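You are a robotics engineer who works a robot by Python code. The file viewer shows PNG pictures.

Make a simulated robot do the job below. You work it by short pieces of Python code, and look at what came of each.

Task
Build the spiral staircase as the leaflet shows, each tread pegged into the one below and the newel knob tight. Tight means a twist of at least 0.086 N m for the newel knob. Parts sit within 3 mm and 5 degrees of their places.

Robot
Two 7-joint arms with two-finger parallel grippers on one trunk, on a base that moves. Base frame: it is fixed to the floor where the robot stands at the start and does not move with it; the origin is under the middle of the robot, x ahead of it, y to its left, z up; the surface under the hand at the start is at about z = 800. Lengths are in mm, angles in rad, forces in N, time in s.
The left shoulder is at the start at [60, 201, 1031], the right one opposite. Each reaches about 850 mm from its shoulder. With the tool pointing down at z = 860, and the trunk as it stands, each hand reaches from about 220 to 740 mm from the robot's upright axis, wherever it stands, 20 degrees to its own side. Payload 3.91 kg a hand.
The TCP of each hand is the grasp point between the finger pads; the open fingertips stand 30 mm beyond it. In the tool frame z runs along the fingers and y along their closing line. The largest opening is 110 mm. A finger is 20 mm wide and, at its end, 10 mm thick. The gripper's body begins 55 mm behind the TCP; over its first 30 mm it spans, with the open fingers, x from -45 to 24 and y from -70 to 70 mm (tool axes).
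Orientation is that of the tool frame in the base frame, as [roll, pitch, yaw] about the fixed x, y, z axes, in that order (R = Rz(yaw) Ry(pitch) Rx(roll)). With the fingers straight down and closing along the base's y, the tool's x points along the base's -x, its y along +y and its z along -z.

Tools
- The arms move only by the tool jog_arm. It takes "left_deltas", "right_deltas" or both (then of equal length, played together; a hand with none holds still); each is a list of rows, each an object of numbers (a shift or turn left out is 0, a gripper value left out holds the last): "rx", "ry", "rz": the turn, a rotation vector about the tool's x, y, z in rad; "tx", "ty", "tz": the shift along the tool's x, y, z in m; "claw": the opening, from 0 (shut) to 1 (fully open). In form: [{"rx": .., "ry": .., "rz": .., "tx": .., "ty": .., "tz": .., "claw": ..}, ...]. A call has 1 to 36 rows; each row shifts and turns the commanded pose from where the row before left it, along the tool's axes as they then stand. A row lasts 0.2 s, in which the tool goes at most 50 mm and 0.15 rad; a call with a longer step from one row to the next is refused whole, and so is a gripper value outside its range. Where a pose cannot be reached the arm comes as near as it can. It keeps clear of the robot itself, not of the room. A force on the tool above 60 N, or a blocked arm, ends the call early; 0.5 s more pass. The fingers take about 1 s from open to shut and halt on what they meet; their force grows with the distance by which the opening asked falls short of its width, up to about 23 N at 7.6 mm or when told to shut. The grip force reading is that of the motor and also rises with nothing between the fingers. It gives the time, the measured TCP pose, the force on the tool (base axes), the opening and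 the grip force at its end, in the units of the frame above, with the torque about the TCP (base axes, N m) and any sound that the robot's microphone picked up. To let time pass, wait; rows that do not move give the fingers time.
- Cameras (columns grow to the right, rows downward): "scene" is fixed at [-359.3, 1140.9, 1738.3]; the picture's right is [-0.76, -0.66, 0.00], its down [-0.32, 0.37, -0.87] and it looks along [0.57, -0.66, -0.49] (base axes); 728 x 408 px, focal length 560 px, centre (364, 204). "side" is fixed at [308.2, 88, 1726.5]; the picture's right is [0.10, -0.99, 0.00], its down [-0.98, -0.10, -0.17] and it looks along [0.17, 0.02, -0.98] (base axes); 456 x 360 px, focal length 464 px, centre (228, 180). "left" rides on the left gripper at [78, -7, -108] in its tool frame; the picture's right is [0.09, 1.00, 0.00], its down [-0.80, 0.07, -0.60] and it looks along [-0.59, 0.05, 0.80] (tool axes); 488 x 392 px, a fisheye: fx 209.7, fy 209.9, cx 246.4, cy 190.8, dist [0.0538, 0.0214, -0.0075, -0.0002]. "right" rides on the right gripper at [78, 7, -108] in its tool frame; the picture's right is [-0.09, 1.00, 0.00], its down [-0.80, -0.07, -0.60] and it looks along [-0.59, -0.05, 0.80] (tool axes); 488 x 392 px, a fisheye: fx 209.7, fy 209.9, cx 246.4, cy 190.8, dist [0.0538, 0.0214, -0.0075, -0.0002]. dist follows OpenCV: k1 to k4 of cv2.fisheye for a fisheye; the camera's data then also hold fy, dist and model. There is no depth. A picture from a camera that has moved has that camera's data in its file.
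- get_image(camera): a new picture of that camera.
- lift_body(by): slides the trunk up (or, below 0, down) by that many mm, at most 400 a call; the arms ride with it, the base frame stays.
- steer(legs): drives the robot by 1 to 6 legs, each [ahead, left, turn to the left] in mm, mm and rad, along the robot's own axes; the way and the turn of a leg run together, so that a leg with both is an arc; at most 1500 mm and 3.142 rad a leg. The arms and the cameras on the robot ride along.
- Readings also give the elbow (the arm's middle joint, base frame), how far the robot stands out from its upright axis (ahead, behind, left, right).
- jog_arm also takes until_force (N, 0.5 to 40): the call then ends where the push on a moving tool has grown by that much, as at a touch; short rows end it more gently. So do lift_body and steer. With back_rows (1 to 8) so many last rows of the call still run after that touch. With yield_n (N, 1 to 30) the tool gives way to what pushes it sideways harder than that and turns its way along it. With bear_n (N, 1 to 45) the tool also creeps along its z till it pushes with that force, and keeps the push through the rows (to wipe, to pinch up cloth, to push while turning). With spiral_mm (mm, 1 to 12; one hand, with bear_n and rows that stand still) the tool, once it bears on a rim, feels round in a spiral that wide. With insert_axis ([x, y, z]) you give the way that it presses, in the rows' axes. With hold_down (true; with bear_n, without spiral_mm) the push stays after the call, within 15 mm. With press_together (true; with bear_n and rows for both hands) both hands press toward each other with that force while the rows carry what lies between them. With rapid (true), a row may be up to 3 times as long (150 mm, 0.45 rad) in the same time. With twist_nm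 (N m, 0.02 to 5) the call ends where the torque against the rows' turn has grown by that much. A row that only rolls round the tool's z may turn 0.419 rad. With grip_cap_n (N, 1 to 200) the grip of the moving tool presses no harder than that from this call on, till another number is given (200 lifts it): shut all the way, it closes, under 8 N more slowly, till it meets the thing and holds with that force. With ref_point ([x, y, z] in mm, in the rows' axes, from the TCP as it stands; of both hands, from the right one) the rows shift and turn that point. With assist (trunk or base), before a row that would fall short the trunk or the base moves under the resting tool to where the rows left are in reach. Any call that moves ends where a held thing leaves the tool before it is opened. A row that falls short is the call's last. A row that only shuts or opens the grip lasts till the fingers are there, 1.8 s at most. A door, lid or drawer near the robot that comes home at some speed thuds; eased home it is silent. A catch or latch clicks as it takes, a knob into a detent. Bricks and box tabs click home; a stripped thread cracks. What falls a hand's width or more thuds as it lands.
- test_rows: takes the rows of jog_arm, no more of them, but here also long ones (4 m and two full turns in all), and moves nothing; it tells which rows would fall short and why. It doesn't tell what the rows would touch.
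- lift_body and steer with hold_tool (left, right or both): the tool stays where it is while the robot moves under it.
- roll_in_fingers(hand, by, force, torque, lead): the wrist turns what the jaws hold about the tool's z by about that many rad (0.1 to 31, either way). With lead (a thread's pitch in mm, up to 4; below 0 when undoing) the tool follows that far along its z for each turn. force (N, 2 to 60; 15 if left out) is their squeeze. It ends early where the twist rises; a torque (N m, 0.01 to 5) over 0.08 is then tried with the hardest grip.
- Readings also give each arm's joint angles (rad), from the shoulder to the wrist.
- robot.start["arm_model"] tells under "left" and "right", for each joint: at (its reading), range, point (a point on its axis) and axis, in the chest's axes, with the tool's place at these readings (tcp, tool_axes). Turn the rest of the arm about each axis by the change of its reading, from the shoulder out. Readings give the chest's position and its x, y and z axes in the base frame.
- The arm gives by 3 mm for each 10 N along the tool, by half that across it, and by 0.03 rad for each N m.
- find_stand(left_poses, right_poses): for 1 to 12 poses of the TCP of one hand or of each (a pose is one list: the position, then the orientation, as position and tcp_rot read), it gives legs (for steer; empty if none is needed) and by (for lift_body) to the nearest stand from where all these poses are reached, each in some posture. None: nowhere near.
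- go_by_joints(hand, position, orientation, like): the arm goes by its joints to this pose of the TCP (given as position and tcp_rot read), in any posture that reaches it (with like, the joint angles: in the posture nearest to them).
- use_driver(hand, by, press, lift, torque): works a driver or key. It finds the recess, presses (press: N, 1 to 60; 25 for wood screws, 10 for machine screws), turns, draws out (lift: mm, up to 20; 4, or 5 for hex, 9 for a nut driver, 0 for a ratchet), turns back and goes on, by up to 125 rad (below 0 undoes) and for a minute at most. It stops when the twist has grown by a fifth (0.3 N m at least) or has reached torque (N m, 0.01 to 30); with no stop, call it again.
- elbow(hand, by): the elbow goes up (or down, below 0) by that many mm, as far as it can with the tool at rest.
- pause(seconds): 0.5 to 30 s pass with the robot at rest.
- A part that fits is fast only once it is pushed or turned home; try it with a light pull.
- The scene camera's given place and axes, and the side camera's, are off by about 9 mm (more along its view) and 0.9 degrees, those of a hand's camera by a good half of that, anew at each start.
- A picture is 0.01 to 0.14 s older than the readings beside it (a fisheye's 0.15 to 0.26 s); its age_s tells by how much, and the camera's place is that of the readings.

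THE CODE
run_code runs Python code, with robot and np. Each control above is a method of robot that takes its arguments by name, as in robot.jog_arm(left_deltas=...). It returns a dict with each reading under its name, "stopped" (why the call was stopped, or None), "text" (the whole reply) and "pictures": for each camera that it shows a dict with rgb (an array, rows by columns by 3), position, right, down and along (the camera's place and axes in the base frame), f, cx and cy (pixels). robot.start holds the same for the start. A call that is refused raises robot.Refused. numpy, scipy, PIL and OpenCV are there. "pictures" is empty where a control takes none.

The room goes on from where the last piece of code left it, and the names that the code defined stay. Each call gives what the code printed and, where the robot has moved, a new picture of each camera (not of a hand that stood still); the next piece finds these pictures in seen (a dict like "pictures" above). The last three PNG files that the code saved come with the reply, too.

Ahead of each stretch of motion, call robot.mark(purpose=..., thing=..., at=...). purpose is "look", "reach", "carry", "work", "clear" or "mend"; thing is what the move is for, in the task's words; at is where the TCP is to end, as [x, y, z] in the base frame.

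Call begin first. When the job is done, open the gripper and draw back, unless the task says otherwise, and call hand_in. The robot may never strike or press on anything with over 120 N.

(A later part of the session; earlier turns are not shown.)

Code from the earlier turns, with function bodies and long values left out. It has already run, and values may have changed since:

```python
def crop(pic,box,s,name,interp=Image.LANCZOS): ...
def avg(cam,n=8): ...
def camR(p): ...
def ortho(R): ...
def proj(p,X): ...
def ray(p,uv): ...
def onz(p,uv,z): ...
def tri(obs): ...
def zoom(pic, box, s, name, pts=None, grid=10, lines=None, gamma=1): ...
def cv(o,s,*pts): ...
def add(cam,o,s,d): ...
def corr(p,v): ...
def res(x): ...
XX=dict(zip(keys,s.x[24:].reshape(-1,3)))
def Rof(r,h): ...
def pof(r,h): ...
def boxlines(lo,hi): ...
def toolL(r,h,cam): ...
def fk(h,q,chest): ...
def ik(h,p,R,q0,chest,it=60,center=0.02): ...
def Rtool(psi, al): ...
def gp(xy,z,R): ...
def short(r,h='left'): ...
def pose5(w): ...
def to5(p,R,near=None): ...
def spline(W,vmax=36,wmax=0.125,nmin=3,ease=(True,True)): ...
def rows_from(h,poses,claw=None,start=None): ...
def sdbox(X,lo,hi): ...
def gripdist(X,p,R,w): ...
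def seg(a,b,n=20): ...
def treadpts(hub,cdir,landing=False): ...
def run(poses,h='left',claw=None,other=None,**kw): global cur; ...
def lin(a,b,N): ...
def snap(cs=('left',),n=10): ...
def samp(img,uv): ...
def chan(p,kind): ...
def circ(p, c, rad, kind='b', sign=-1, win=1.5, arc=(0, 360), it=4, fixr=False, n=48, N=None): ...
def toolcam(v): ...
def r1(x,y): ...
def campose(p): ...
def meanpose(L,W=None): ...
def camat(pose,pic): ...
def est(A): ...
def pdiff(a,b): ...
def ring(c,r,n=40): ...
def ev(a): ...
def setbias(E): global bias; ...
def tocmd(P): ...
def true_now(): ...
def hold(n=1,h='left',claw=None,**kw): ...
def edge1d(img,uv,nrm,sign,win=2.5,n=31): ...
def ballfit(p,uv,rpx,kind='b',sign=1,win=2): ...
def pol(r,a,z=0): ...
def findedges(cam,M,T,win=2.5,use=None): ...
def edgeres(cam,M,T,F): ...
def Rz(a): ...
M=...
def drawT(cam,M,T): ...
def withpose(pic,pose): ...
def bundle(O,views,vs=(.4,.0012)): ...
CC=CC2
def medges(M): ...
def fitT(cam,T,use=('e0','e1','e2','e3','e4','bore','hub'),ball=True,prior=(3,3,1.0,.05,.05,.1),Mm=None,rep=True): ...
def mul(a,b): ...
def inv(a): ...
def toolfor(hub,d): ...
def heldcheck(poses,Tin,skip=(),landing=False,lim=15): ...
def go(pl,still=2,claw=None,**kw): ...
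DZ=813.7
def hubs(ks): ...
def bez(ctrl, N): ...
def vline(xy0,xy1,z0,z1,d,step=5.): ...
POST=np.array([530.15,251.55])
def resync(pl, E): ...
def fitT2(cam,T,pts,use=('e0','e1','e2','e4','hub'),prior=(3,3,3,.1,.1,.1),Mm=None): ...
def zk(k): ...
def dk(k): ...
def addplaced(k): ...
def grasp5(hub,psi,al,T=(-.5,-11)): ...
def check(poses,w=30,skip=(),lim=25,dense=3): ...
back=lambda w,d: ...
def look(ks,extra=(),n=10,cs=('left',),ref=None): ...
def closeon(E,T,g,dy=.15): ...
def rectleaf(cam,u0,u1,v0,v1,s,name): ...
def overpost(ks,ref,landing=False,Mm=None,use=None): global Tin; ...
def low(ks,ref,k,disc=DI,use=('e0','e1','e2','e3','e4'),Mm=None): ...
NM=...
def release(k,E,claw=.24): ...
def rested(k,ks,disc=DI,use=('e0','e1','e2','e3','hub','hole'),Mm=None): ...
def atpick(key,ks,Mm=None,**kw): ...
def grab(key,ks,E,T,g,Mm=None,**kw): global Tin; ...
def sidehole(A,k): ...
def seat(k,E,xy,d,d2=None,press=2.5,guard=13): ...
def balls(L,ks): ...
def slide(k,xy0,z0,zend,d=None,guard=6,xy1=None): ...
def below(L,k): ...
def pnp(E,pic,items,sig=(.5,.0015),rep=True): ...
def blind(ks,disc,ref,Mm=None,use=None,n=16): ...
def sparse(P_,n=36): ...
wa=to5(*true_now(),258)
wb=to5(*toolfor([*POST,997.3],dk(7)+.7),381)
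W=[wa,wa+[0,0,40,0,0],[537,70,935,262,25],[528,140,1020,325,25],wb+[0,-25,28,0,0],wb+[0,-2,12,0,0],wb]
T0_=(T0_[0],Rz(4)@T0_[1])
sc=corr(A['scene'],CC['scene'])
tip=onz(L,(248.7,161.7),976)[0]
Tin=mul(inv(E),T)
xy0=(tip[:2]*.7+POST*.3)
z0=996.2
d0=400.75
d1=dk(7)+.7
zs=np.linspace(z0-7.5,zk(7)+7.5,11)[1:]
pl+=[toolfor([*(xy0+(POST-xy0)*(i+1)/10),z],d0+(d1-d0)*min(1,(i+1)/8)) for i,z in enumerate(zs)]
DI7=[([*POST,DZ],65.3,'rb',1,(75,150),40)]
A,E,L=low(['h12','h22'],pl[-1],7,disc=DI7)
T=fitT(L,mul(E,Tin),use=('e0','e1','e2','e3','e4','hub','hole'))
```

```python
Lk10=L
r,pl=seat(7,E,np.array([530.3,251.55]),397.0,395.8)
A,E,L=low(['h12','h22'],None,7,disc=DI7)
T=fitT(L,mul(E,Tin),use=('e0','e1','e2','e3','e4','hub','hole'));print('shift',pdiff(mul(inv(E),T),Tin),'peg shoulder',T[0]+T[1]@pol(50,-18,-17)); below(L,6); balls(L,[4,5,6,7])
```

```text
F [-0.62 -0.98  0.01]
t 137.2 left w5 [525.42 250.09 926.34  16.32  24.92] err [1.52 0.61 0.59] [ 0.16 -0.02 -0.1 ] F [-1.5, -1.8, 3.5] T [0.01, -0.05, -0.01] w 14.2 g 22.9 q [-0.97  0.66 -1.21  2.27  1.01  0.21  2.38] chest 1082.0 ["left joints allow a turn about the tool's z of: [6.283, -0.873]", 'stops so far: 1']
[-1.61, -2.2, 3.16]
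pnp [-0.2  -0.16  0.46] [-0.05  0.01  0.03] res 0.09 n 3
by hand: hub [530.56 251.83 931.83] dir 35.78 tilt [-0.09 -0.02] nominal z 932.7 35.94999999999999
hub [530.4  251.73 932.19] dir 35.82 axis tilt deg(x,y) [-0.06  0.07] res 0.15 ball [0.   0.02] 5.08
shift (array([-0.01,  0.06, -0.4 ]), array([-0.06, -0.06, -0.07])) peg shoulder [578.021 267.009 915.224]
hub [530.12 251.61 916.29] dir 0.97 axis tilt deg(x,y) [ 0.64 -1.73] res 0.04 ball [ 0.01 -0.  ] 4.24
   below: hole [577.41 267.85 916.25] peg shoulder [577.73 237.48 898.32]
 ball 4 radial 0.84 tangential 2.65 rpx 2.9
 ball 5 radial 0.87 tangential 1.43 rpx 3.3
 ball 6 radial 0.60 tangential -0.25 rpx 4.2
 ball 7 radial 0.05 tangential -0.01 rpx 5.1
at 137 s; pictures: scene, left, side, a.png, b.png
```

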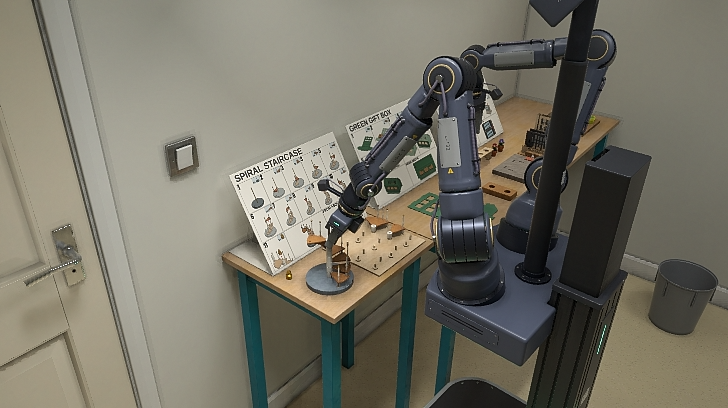

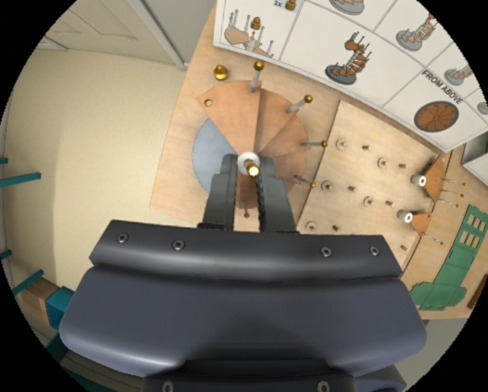

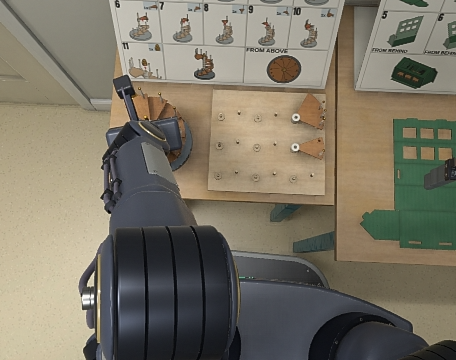

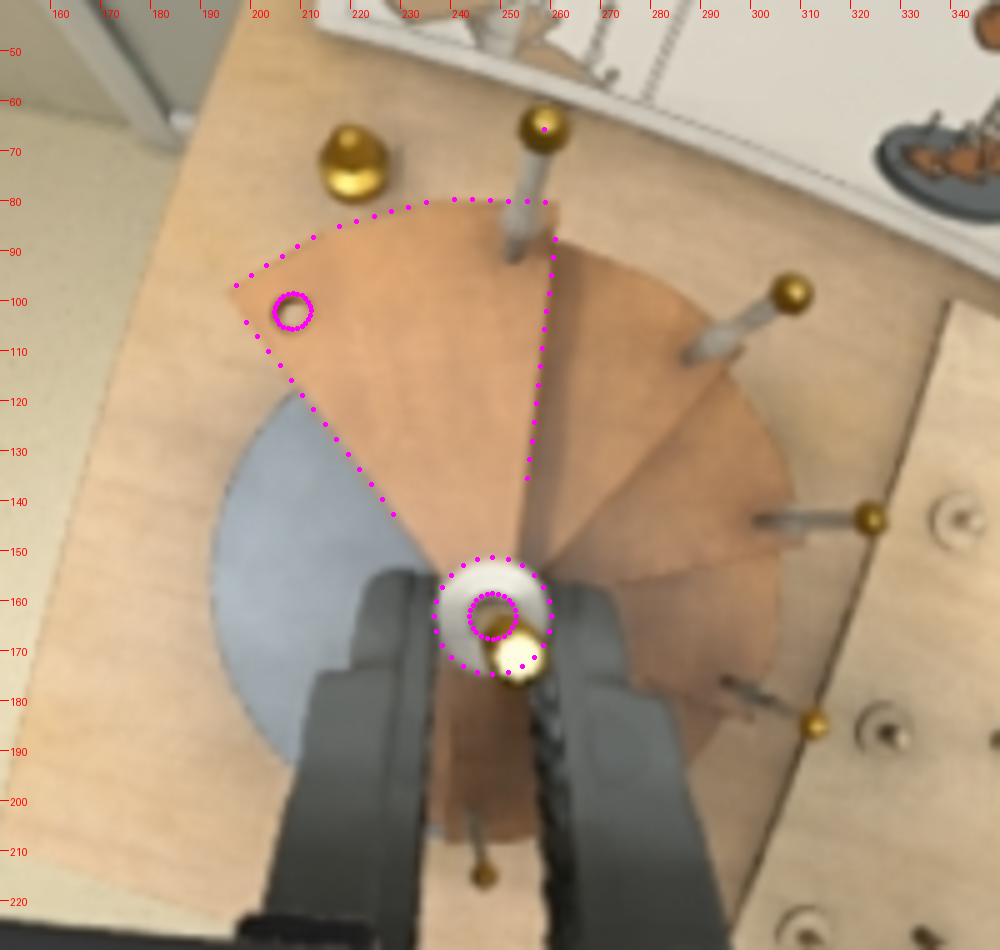

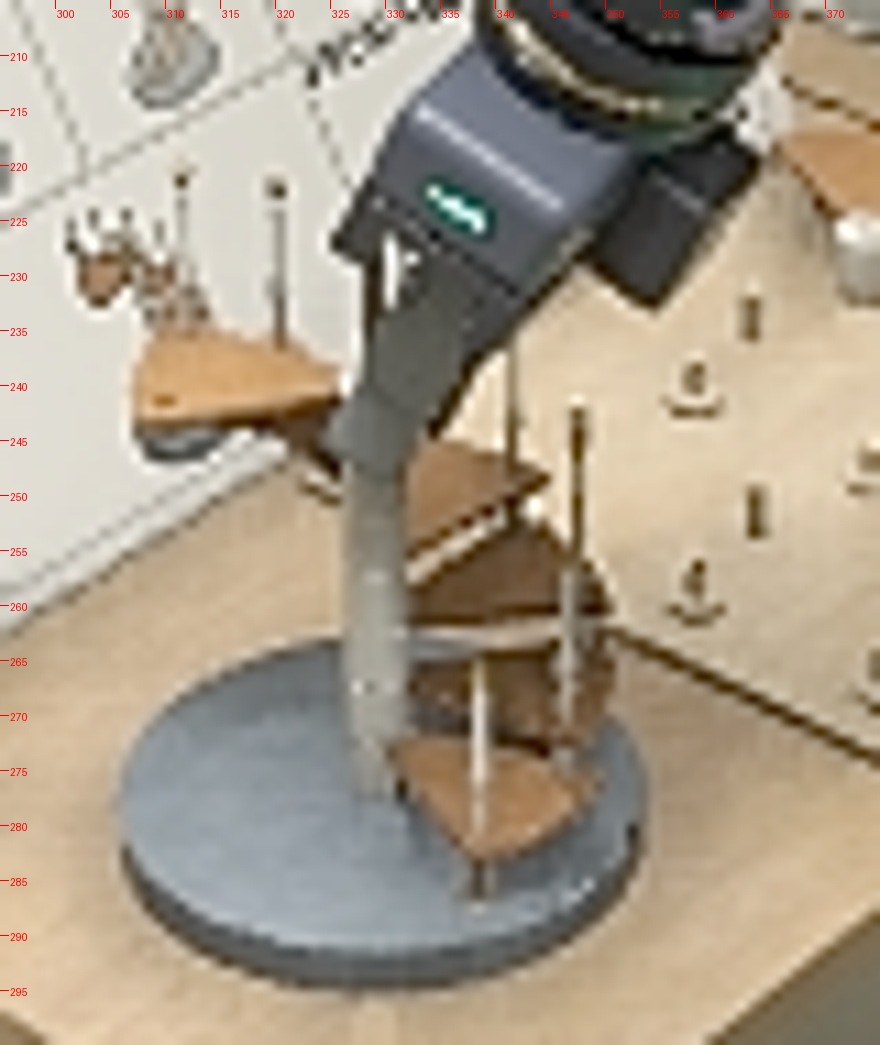

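```python
Lk11=L
r=release(7,E)
A,E,L,T=rested(7,['h12','h22'],disc=DI7,use=('e0','e1','e2','e3','e4','hub','hole')); balls(L,[4,5,6,7]); below(L,6)
setbias(E); wa=to5(*true_now(),376)
g=grasp5(XX['h12'],276,27,(-.8,-11))
W=[wa,wa+[-3,-1,35,0,0],wa+[-8,-6,100,-5,0],[528,170,1040,325,25],[540,20,975,283,27],g+[0,0,85,0,0],g+[0,0,28,0,0],g]
pl=spline(W,vmax=40);print(len(pl),check([true_now()]+pl,27,lim=20),'|',check(pl[3:],27,lim=30))
Tin8=mul(inv(pose5(g)),(XX['h12'],Rz(272.75)))
wb=to5(*mul((np.array([*POST,997]),Rz(dk(8))),inv(Tin8)),75)
W2=[g,g+[0,0,40,0,0],[535,0,935,268,27],[510,90,1020,180,27],wb+[0,-30,28,8,0],wb+[0,-2,12,0,0],wb]
pl2=spline(W2,vmax=34,wmax=.14); dn=spline([wb,wb+[0,0,zk(8)-997,0,0]])
print(len(pl2),check(pl2+dn,15,lim=20,skip=['t12']),heldcheck(pl2,Tin8,skip=['t12']))
print(robot.test_rows(left_deltas=rows_from('left',tocmd(sparse(pl+pl2+dn))))['text'])
sc=corr(snap(('scene',))['scene'],CC['scene'])
zoom(sc,(300,210,360,295),12,'c.png',grid=5,gamma=.7,pts=np.vstack([proj(sc,np.array([*POST,zk(k)])+np.array([pol(50,dk(k)-18,45),pol(58,dk(k)-24,0),pol(58,dk(k)+24,0)])) for k in range(1,8)]))
```

```text
t 138.1 left w5 [525.27 250.59 925.53  16.48  24.87] err [ 1.69  1.38 -0.8 ] [0.35 0.09 0.06] F [-0.1, 0.5, 0.6] T [-0.01, 0.0, 0.05] w 26.1 g 0.1 q [-0.97  0.66 -1.21  2.27  1.02  0.21  2.38] chest 1082.0 ["left joints allow a turn about the tool's z of: [6.283, -0.873]", 'stops so far: 1']
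pnp [-0.53  0.2   0.21] [ 0.    0.02 -0.01] res 0.06 n 3
hub [530.53 251.35 932.75] dir 37.34 axis tilt deg(x,y) [2.86 1.31] res 0.16 ball [0.01 0.02] 5.03
 hole [558.92 292.44 930.39] nominal [559.57 291.98 932.7 ] peg shoulder [576.8  267.47 913.04] nominal [577.72 266.96 915.7 ]
 ball 4 radial 1.34 tangential 2.20 rpx 2.5
 ball 5 radial 1.45 tangential 1.38 rpx 3.3
 ball 6 radial 1.44 tangential 1.14 rpx 4.2
 ball 7 radial 0.10 tangential -1.10 rpx 5.1
hub [530.11 251.3  916.36] dir 1.42 axis tilt deg(x,y) [ 2.96 -0.91] res 0.03 ball [-0.01  0.  ] 4.23
   below: hole [577.21 267.92 914.18] peg shoulder [577.07 237.3  896.68]
21 post/tip 10.4@2.7; post/fing 13.6@0.0; t12/tip 5.5@20.0; t12/fing 15.2@21.0; s6/tip 7.5@0.0; s7/tip 5.3@0.0; s7/fing 15.2@0.0 | post/tip 29.4@0.0; t12/tip 5.5@16.0; t12/fing 15.2@17.0; t22/fing 29.7@17.0
30 post/tip 7.5@34.0; post/fing 7.6@32.7; s6/tip 19.0@34.0; s7/tip 3.7@34.0 {'post': (8.5, 28)}
every row is in reach
at 138 s; pictures: scene, left, side, d.png, c.png
```

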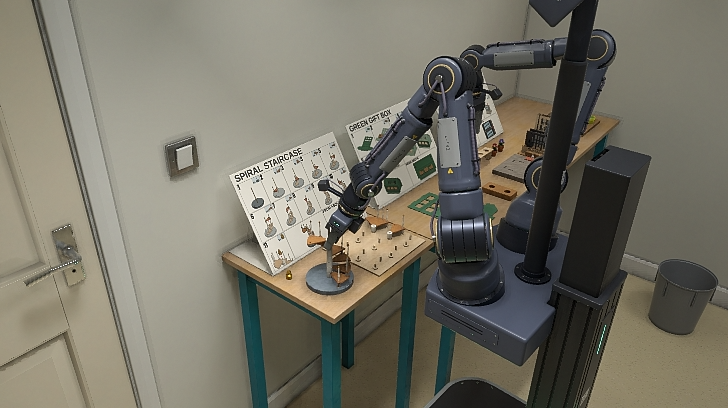

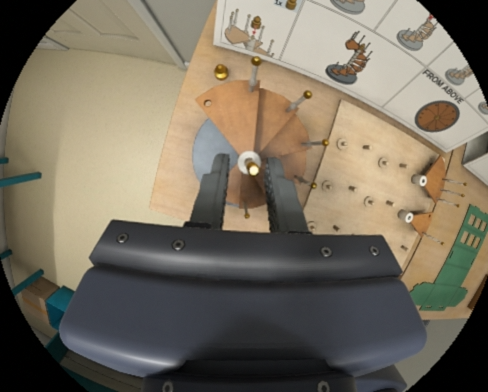

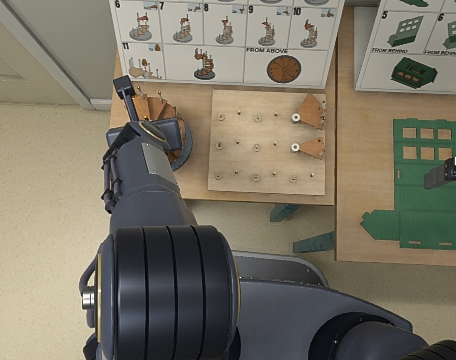

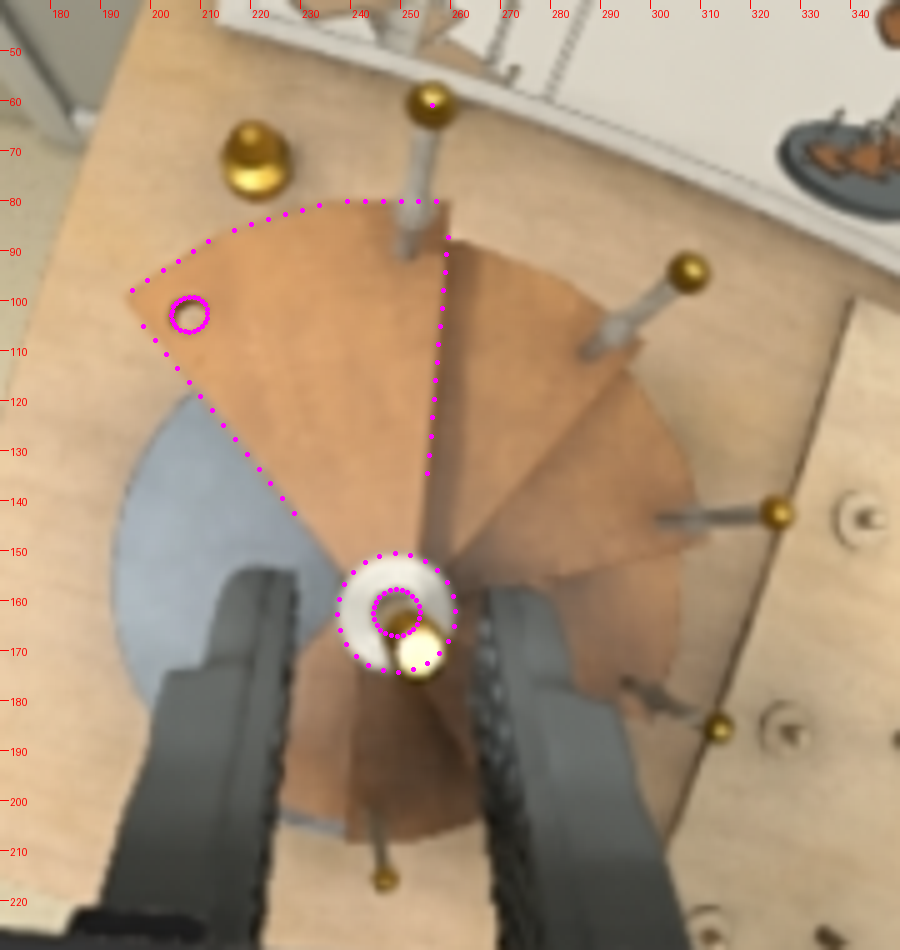

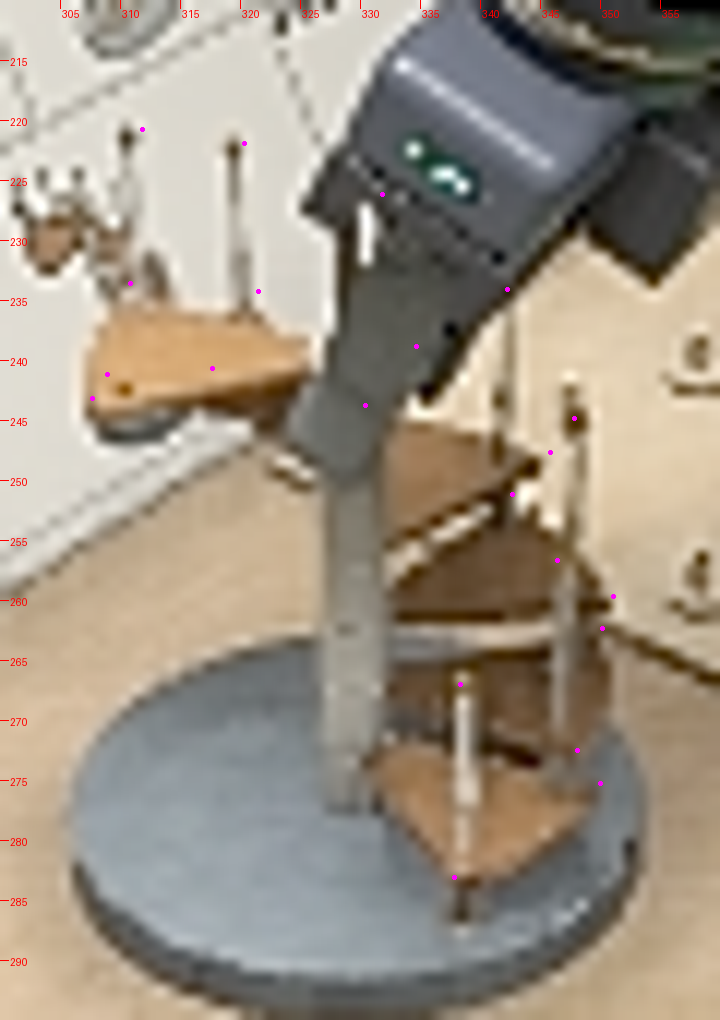

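```python
W=[wa,wa+[-3,-1,38,0,0],wa+[-8,-3,108,-4,0],[528,175,1045,325,25],[540,20,975,283,27],g+[0,0,85,0,0],g+[0,0,28,0,0],g]
pl=spline(W,vmax=40);print(len(pl),check([true_now()]+pl,27,lim=20))
robot.mark(purpose='reach',thing=NM[8],at=pl[-1][0].tolist())
r=go(pl)
A,E,L,T=atpick('h12',['h12','h22'])
Lland3=L
zoom(L,(90,30,230,190),7,'b.png')
```

```text
21 post/tip 11.7@2.7; post/fing 13.6@0.0; t12/tip 5.5@20.0; t12/fing 15.2@21.0; s6/tip 7.5@0.0; s7/tip 5.3@0.0; s7/fing 15.2@0.0
t 142.8 left w5 [543.34 -18.83 818.46 275.8   27.22] err [ 3.07 -0.1  -0.21] [ 0.04  0.2  -0.17] F [-0.2, -0.3, -0.5] T [-0.03, 0.02, -0.03] w 26.1 g 0.0 q [-0.56  1.   -0.42  1.86  1.12  0.5   0.96] chest 1081.6 ["left joints allow a turn about the tool's z of: [5.934, -2.094]", 'stops so far: 1']
pnp [-0.87  0.01  0.18] [-0.   -0.01 -0.  ] res 0.17 n 1
(array([ 0.37, -0.36, -0.15]), array([-0.13,  0.07, -0.05]))
hub [541.42 -21.31 823.8 ] dir 272.72 axis tilt deg(x,y) [-0.3  -0.06] res 0.12 ball [-0.03  0.02] 5.06
in tool [ 5.365  0.147 20.489]
at 143 s; pictures: scene, left, side, a.png, b.png
```

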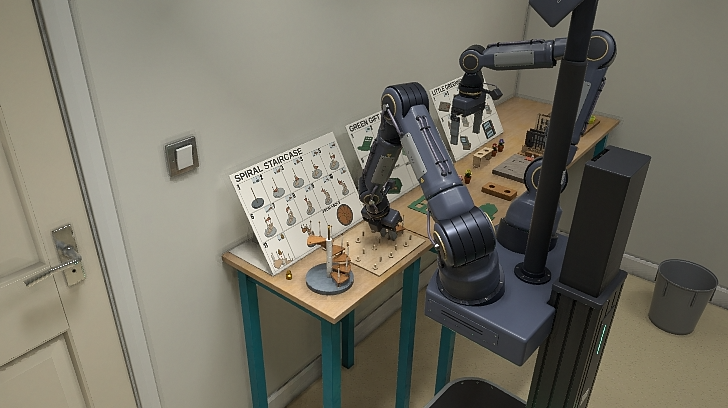

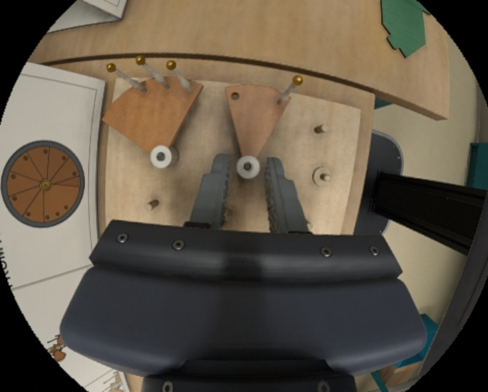

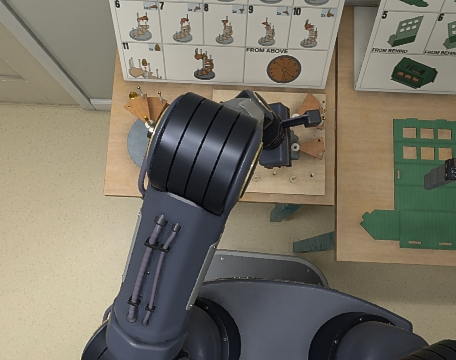

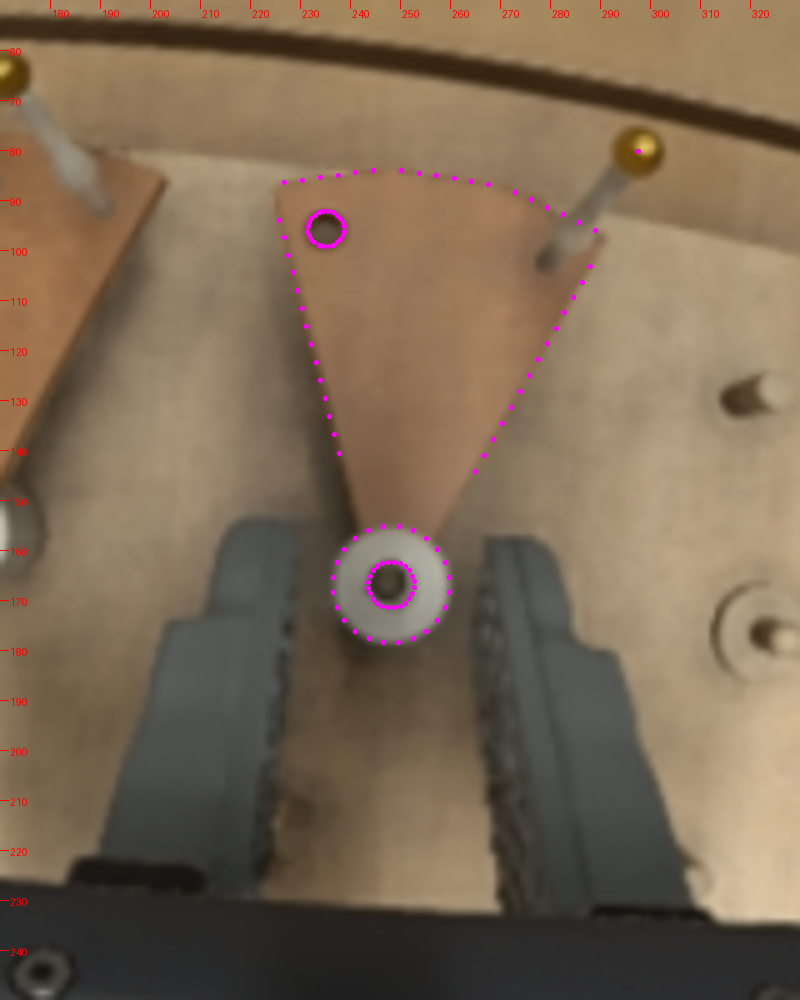

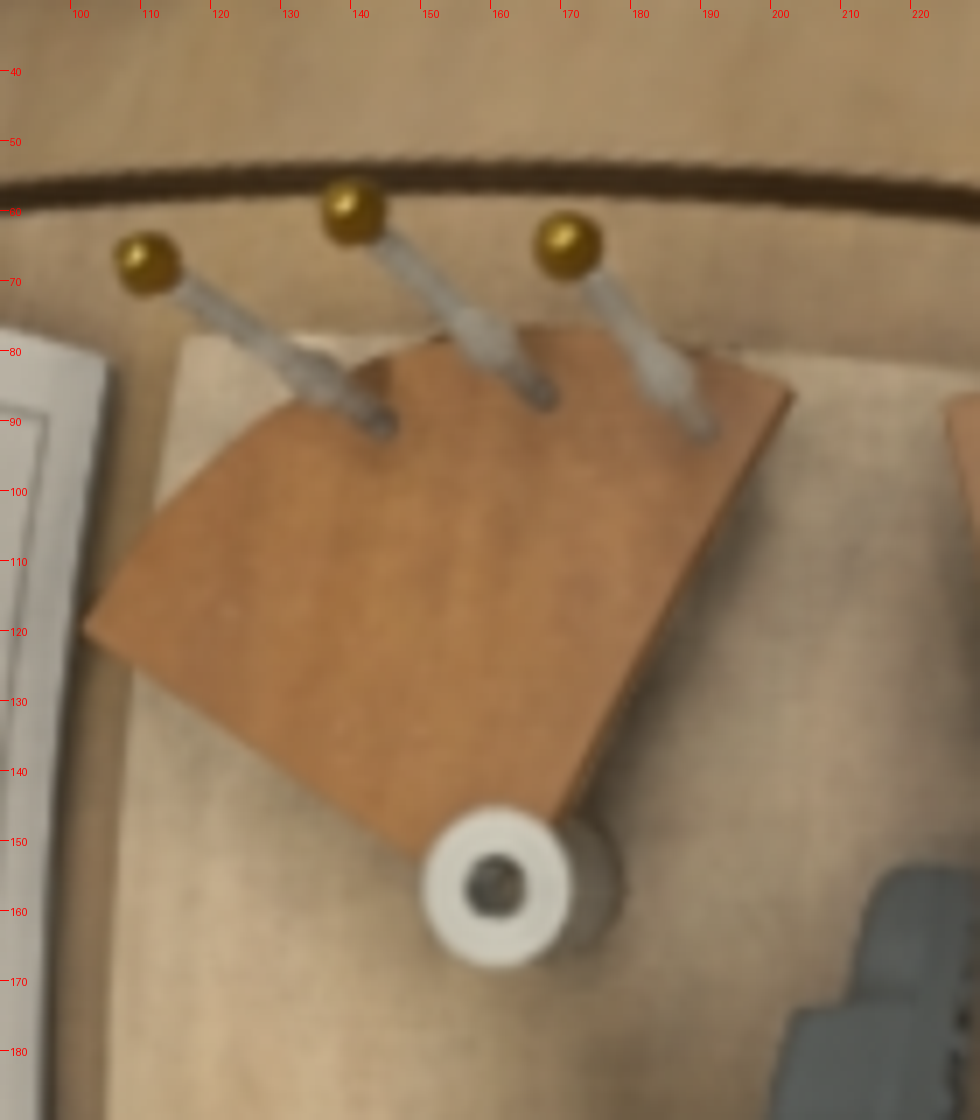

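```python
hb=circ(L,XX['h22'],3.15,sign=1,win=1.5)[0];print(hb)
for nm,uv,z in [('c4',(203,86.3),-.4),('c1',(101.6,119.7),-.4),('in1',(150,152.5),-.4),('in4',(167.5,145.5),-.4),('b1',(171,64.8),44.9),('b2',(140.3,60.2),44.9),('b3',(111,67.5),44.9),('v',(122,92.5),-.4),('v',(147.5,79.7),-.4),('v',(176,76.6),-.4)]:
    X=Rz(-272.75)@(onz(L,uv,824+z)[0]-hb); print(nm,X.round(1),np.hypot(*X[:2]).round(1),np.degrees(np.arctan2(X[1],X[0])).round(1))
A,E,L,T=grab('h12',['h22'],E,T,g)
wa=to5(*true_now(),276); wb=to5(*toolfor([*POST,997.3],dk(8)+.7),75)
W=[wa,wa+[0,0,40,0,0],[535,0,935,268,27],[510,90,1020,180,27],wb+[0,-30,28,8,0],wb+[0,-2,12,0,0],wb]
pl=spline(W,vmax=34,wmax=.135);print(len(pl),check([true_now()]+pl,15),heldcheck([true_now()]+pl,Tin))
```

```text
[603.121 -18.417 823.907]
c4 [ 51.9 -23.6  -0.3] 57.0 -24.4
c1 [23.8 52.9 -0.3] 58.0 65.8
in1 [ 2.2  8.7 -0.3] 9.0 75.8
in4 [ 8.3 -4.  -0.3] 9.2 -25.9
b1 [ 47.5 -15.5  45. ] 49.9 -18.0
b2 [49.9  1.7 45. ] 49.9 2.0
b3 [46.3 18.6 45. ] 49.9 21.9
v [44.7 37.8 -0.3] 58.6 40.2
v [54.7 18.4 -0.3] 57.7 18.6
v [57.7 -3.1 -0.3] 57.8 -3.0
t 143.9 left w5 [543.61 -18.39 818.84 275.86  27.1 ] err [ 3.44 -0.08  0.04] [ 0.01  0.38 -0.15] F [-0.4, -0.7, -0.7] T [-0.02, -0.01, 0.01] w 15.2 g 23.1 q [-0.56  1.   -0.42  1.85  1.12  0.51  0.97] chest 1081.6 ["left joints allow a turn about the tool's z of: [5.934, -2.094]", 'stops so far: 1']
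pnp [-0.51 -0.17  0.14] [-0.   -0.01 -0.01] res 0.14 n 1
(array([ 0.7 , -0.29,  0.08]), array([-0.09,  0.13, -0.03]))
hub [542.18 -21.22 823.98] dir 271.57 axis tilt deg(x,y) [-0.13 -0.21] res 0.09 ball [-0.02  0.03] 5.04
Tin [ 5.381  0.012 20.543]
31 post/tip 11.4@31.0 {'post': (8.6, 30)}
at 144 s; pictures: scene, left, side, a.png
```

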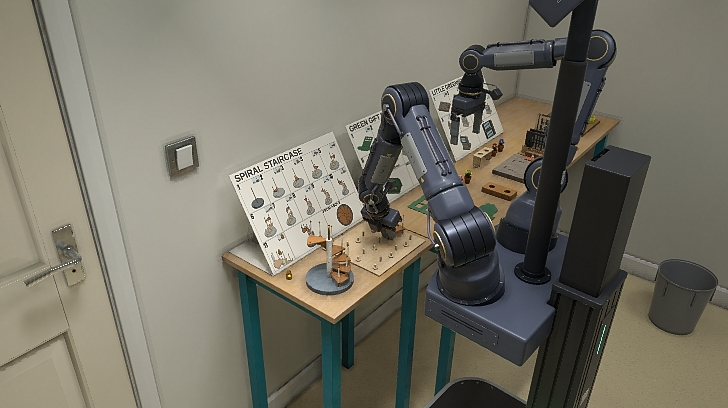

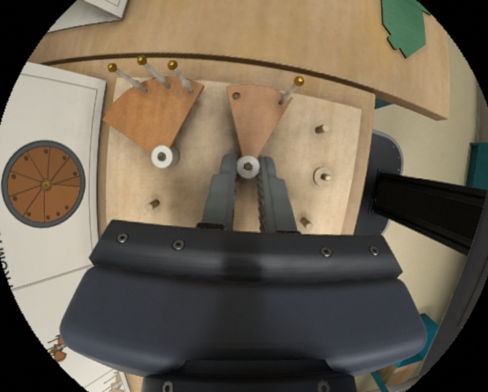

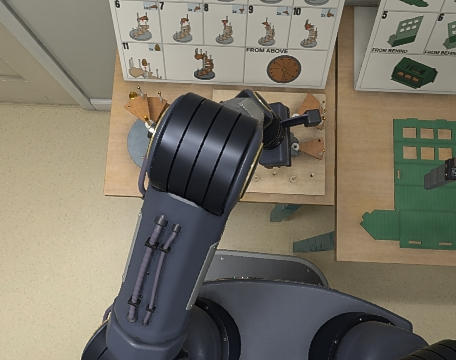

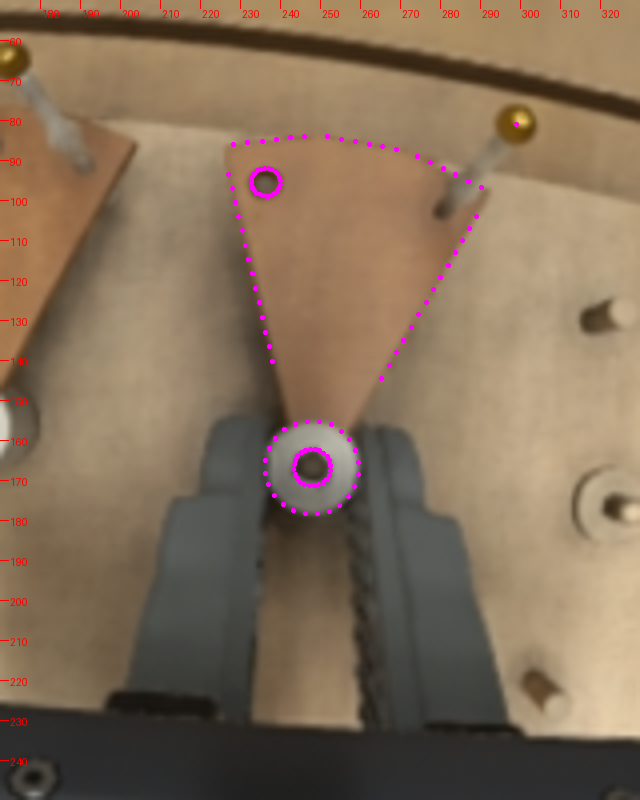

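```python
robot.mark(purpose='carry',thing=NM[8],at=toolfor([*POST,zk(8)],dk(8))[0].tolist())
r=go(pl)
A,E,L,T=overpost(['h22'],pl[-1]); sidehole(A,7)
zoom(L,(150,30,350,230),5,'c.png',lines=[proj(L,ring([*POST,DZ],65))],pts=drawT(L,M,T))
```

```text
t 150.6 left w5 [529.65 250.53 991.35  77.15  27.68] err [ 1.61  2.26 -0.84] [ 0.34 -0.33  0.06] F [0.0, -0.7, -0.2] T [-0.01, -0.01, 0.02] w 15.1 g 22.7 q [-0.53  0.42 -0.33  1.95 -0.83  1.04 -1.06] chest 1081.5 ["left joints allow a turn about the tool's z of: [1.92, -5.76]", 'stops so far: 1']
pnp [0. 0. 0.] [0. 0. 0.] res 0.0 n 0
hub [530.19 252.06 997.13] dir 72.66 axis tilt deg(x,y) [-0.19 -0.2 ] res 0.11 ball [-0.    0.02] 4.99
shift in hand (array([-0.04, -0.01,  0.05]), array([-0.16,  0.02,  0.02]))
disc (array([529.783, 251.688, 813.7  ]), 65.3, 0.3566316120609313, 112)
side hole 7 [557.36 290.75 930.39] 2.43 hand [558.92 292.44 930.39] az 55.23 nom 53.94999999999999
at 151 s; pictures: scene, left, side, a.png, b.png, c.png
```

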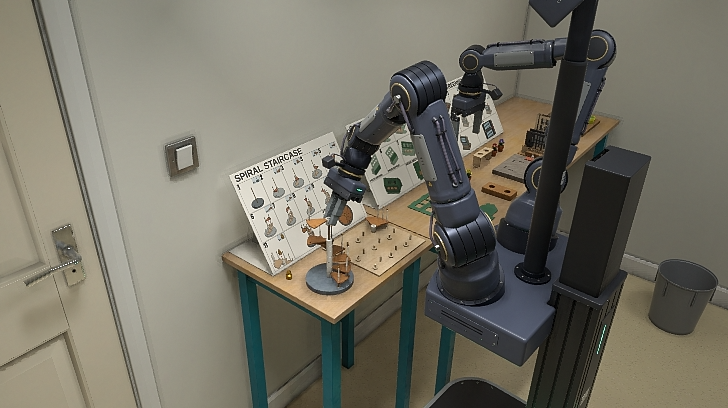

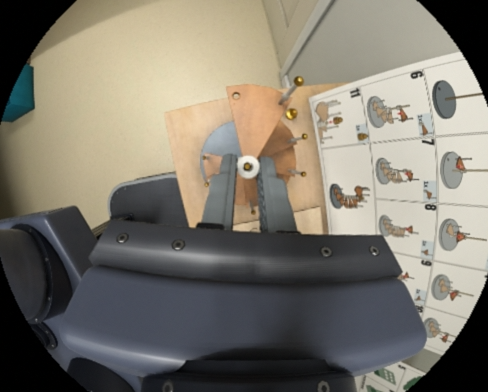

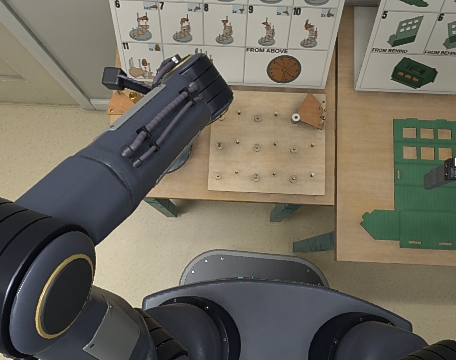

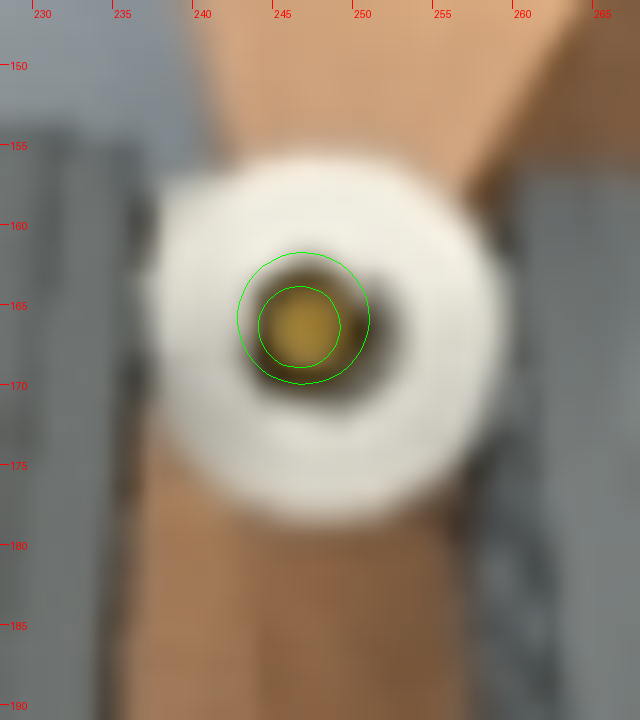

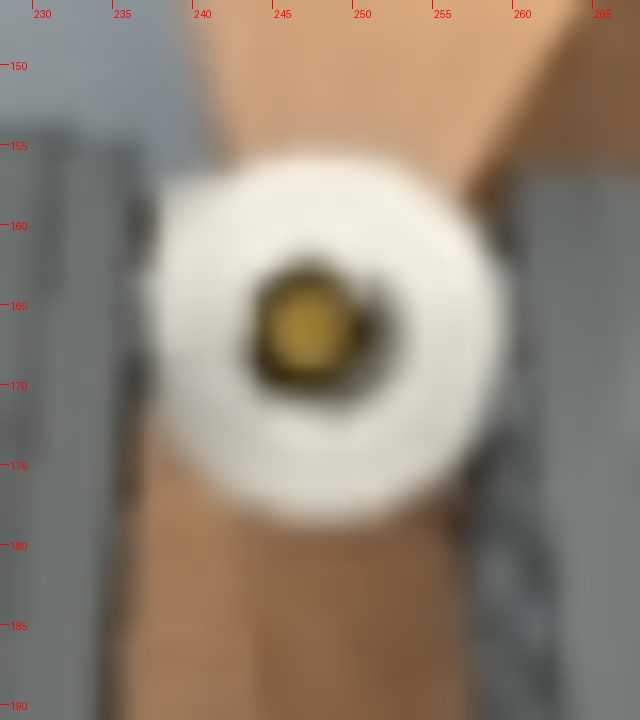

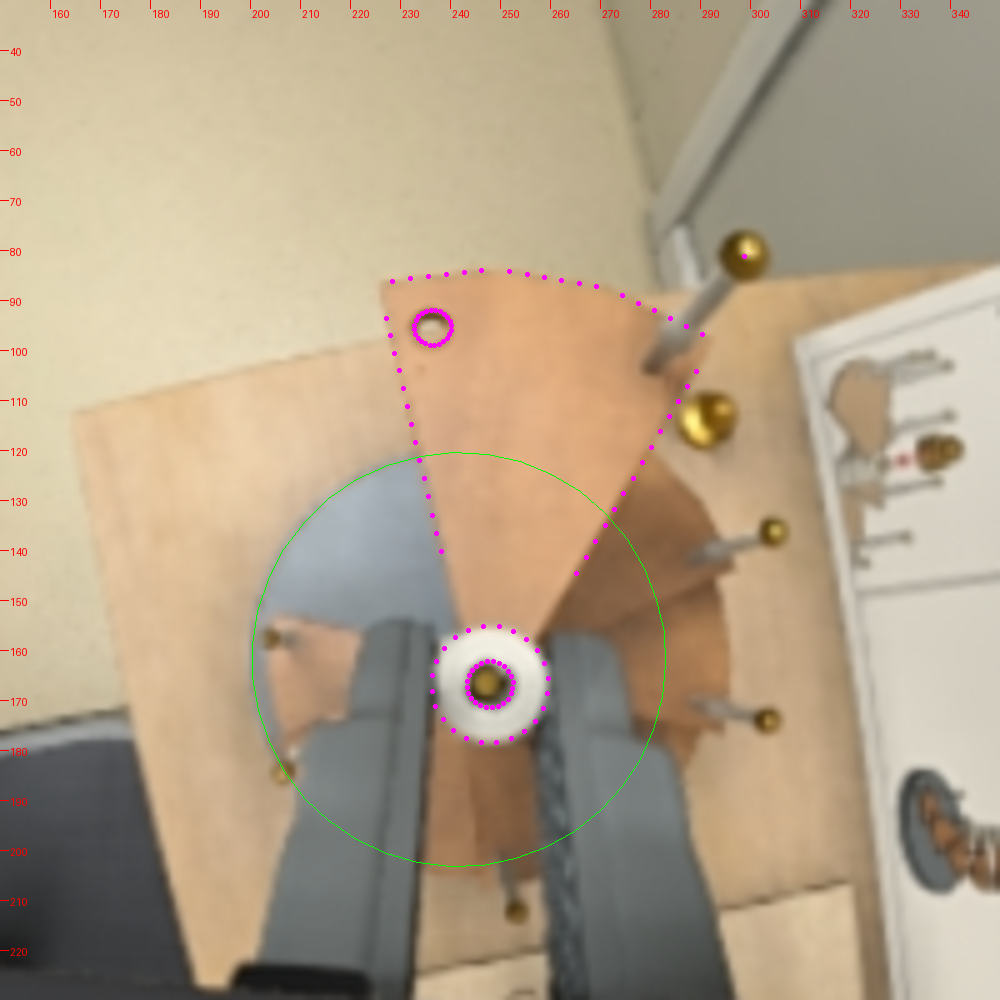

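```python
Lk12=L; rectleaf(L,0,425,0,300,3,'c.png')
Tin=meanpose([Tin,mul(inv(E),T)],[1,1]); setbias(E)
r,pl=slide(8,np.array([530.2,251.8]),997.1,zk(8)+7.5,dk(8)+.7,xy1=[530.0,251.6])
DI8=[([*POST,DZ],65.3,'rb',1,(100,185),50)]
A,E,L=low([],pl[-1],8,disc=DI8)
T=fitT(L,mul(E,Tin),use=('e0','e1','e2','e3','e4','hub','hole'));print('shift',pdiff(mul(inv(E),T),Tin),'peg',T[0]+T[1]@pol(50,-18,-20)); below(L,7)
print('tip',circ(L,[*POST,976],2.0,'r',-1,win=1))
```

```text
t 153.4 left w5 [529.86 248.68 953.85  77.19  27.16] err [2.18 0.96 1.67] [0.13 0.06 0.15] F [0.9, -0.5, 1.5] T [-0.02, -0.04, -0.02] w 15.1 g 23.6 q [-0.52  0.52 -0.37  1.99 -0.85  0.92 -1.  ] chest 1079.2 ["left joints allow a turn about the tool's z of: [2.094, -5.76]", 'stops so far: 1']
pnp [-0.01 -0.04 -0.03] [-0.  0. -0.] res 0.06 n 1
by hand: hub [529.9 251.6 957.2] dir 72.73 tilt [0.07 0.04] nominal z 949.7 71.94999999999999
hub [529.94 251.59 957.1 ] dir 72.73 axis tilt deg(x,y) [0.08 0.08] res 0.14 ball [-0.01  0.02] 5.02
shift (array([-0.05,  0.04,  0.08]), array([-0.  , -0.04, -0.  ])) peg [558.783 292.385 937.007]
hub [530.71 251.47 932.97] dir 36.68 axis tilt deg(x,y) [2.75 2.38] res 0.06 ball [-0.01  0.01] 3.8
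   below: hole [559.53 292.21 929.89] peg shoulder [577.18 266.73 913.06]
tip (array([530.287, 251.154, 976.   ]), np.float64(2.0778360727978638), 0.07278013025112251, 48)
at 153 s; pictures: scene, left, side, c.png, a.png, b.png
```

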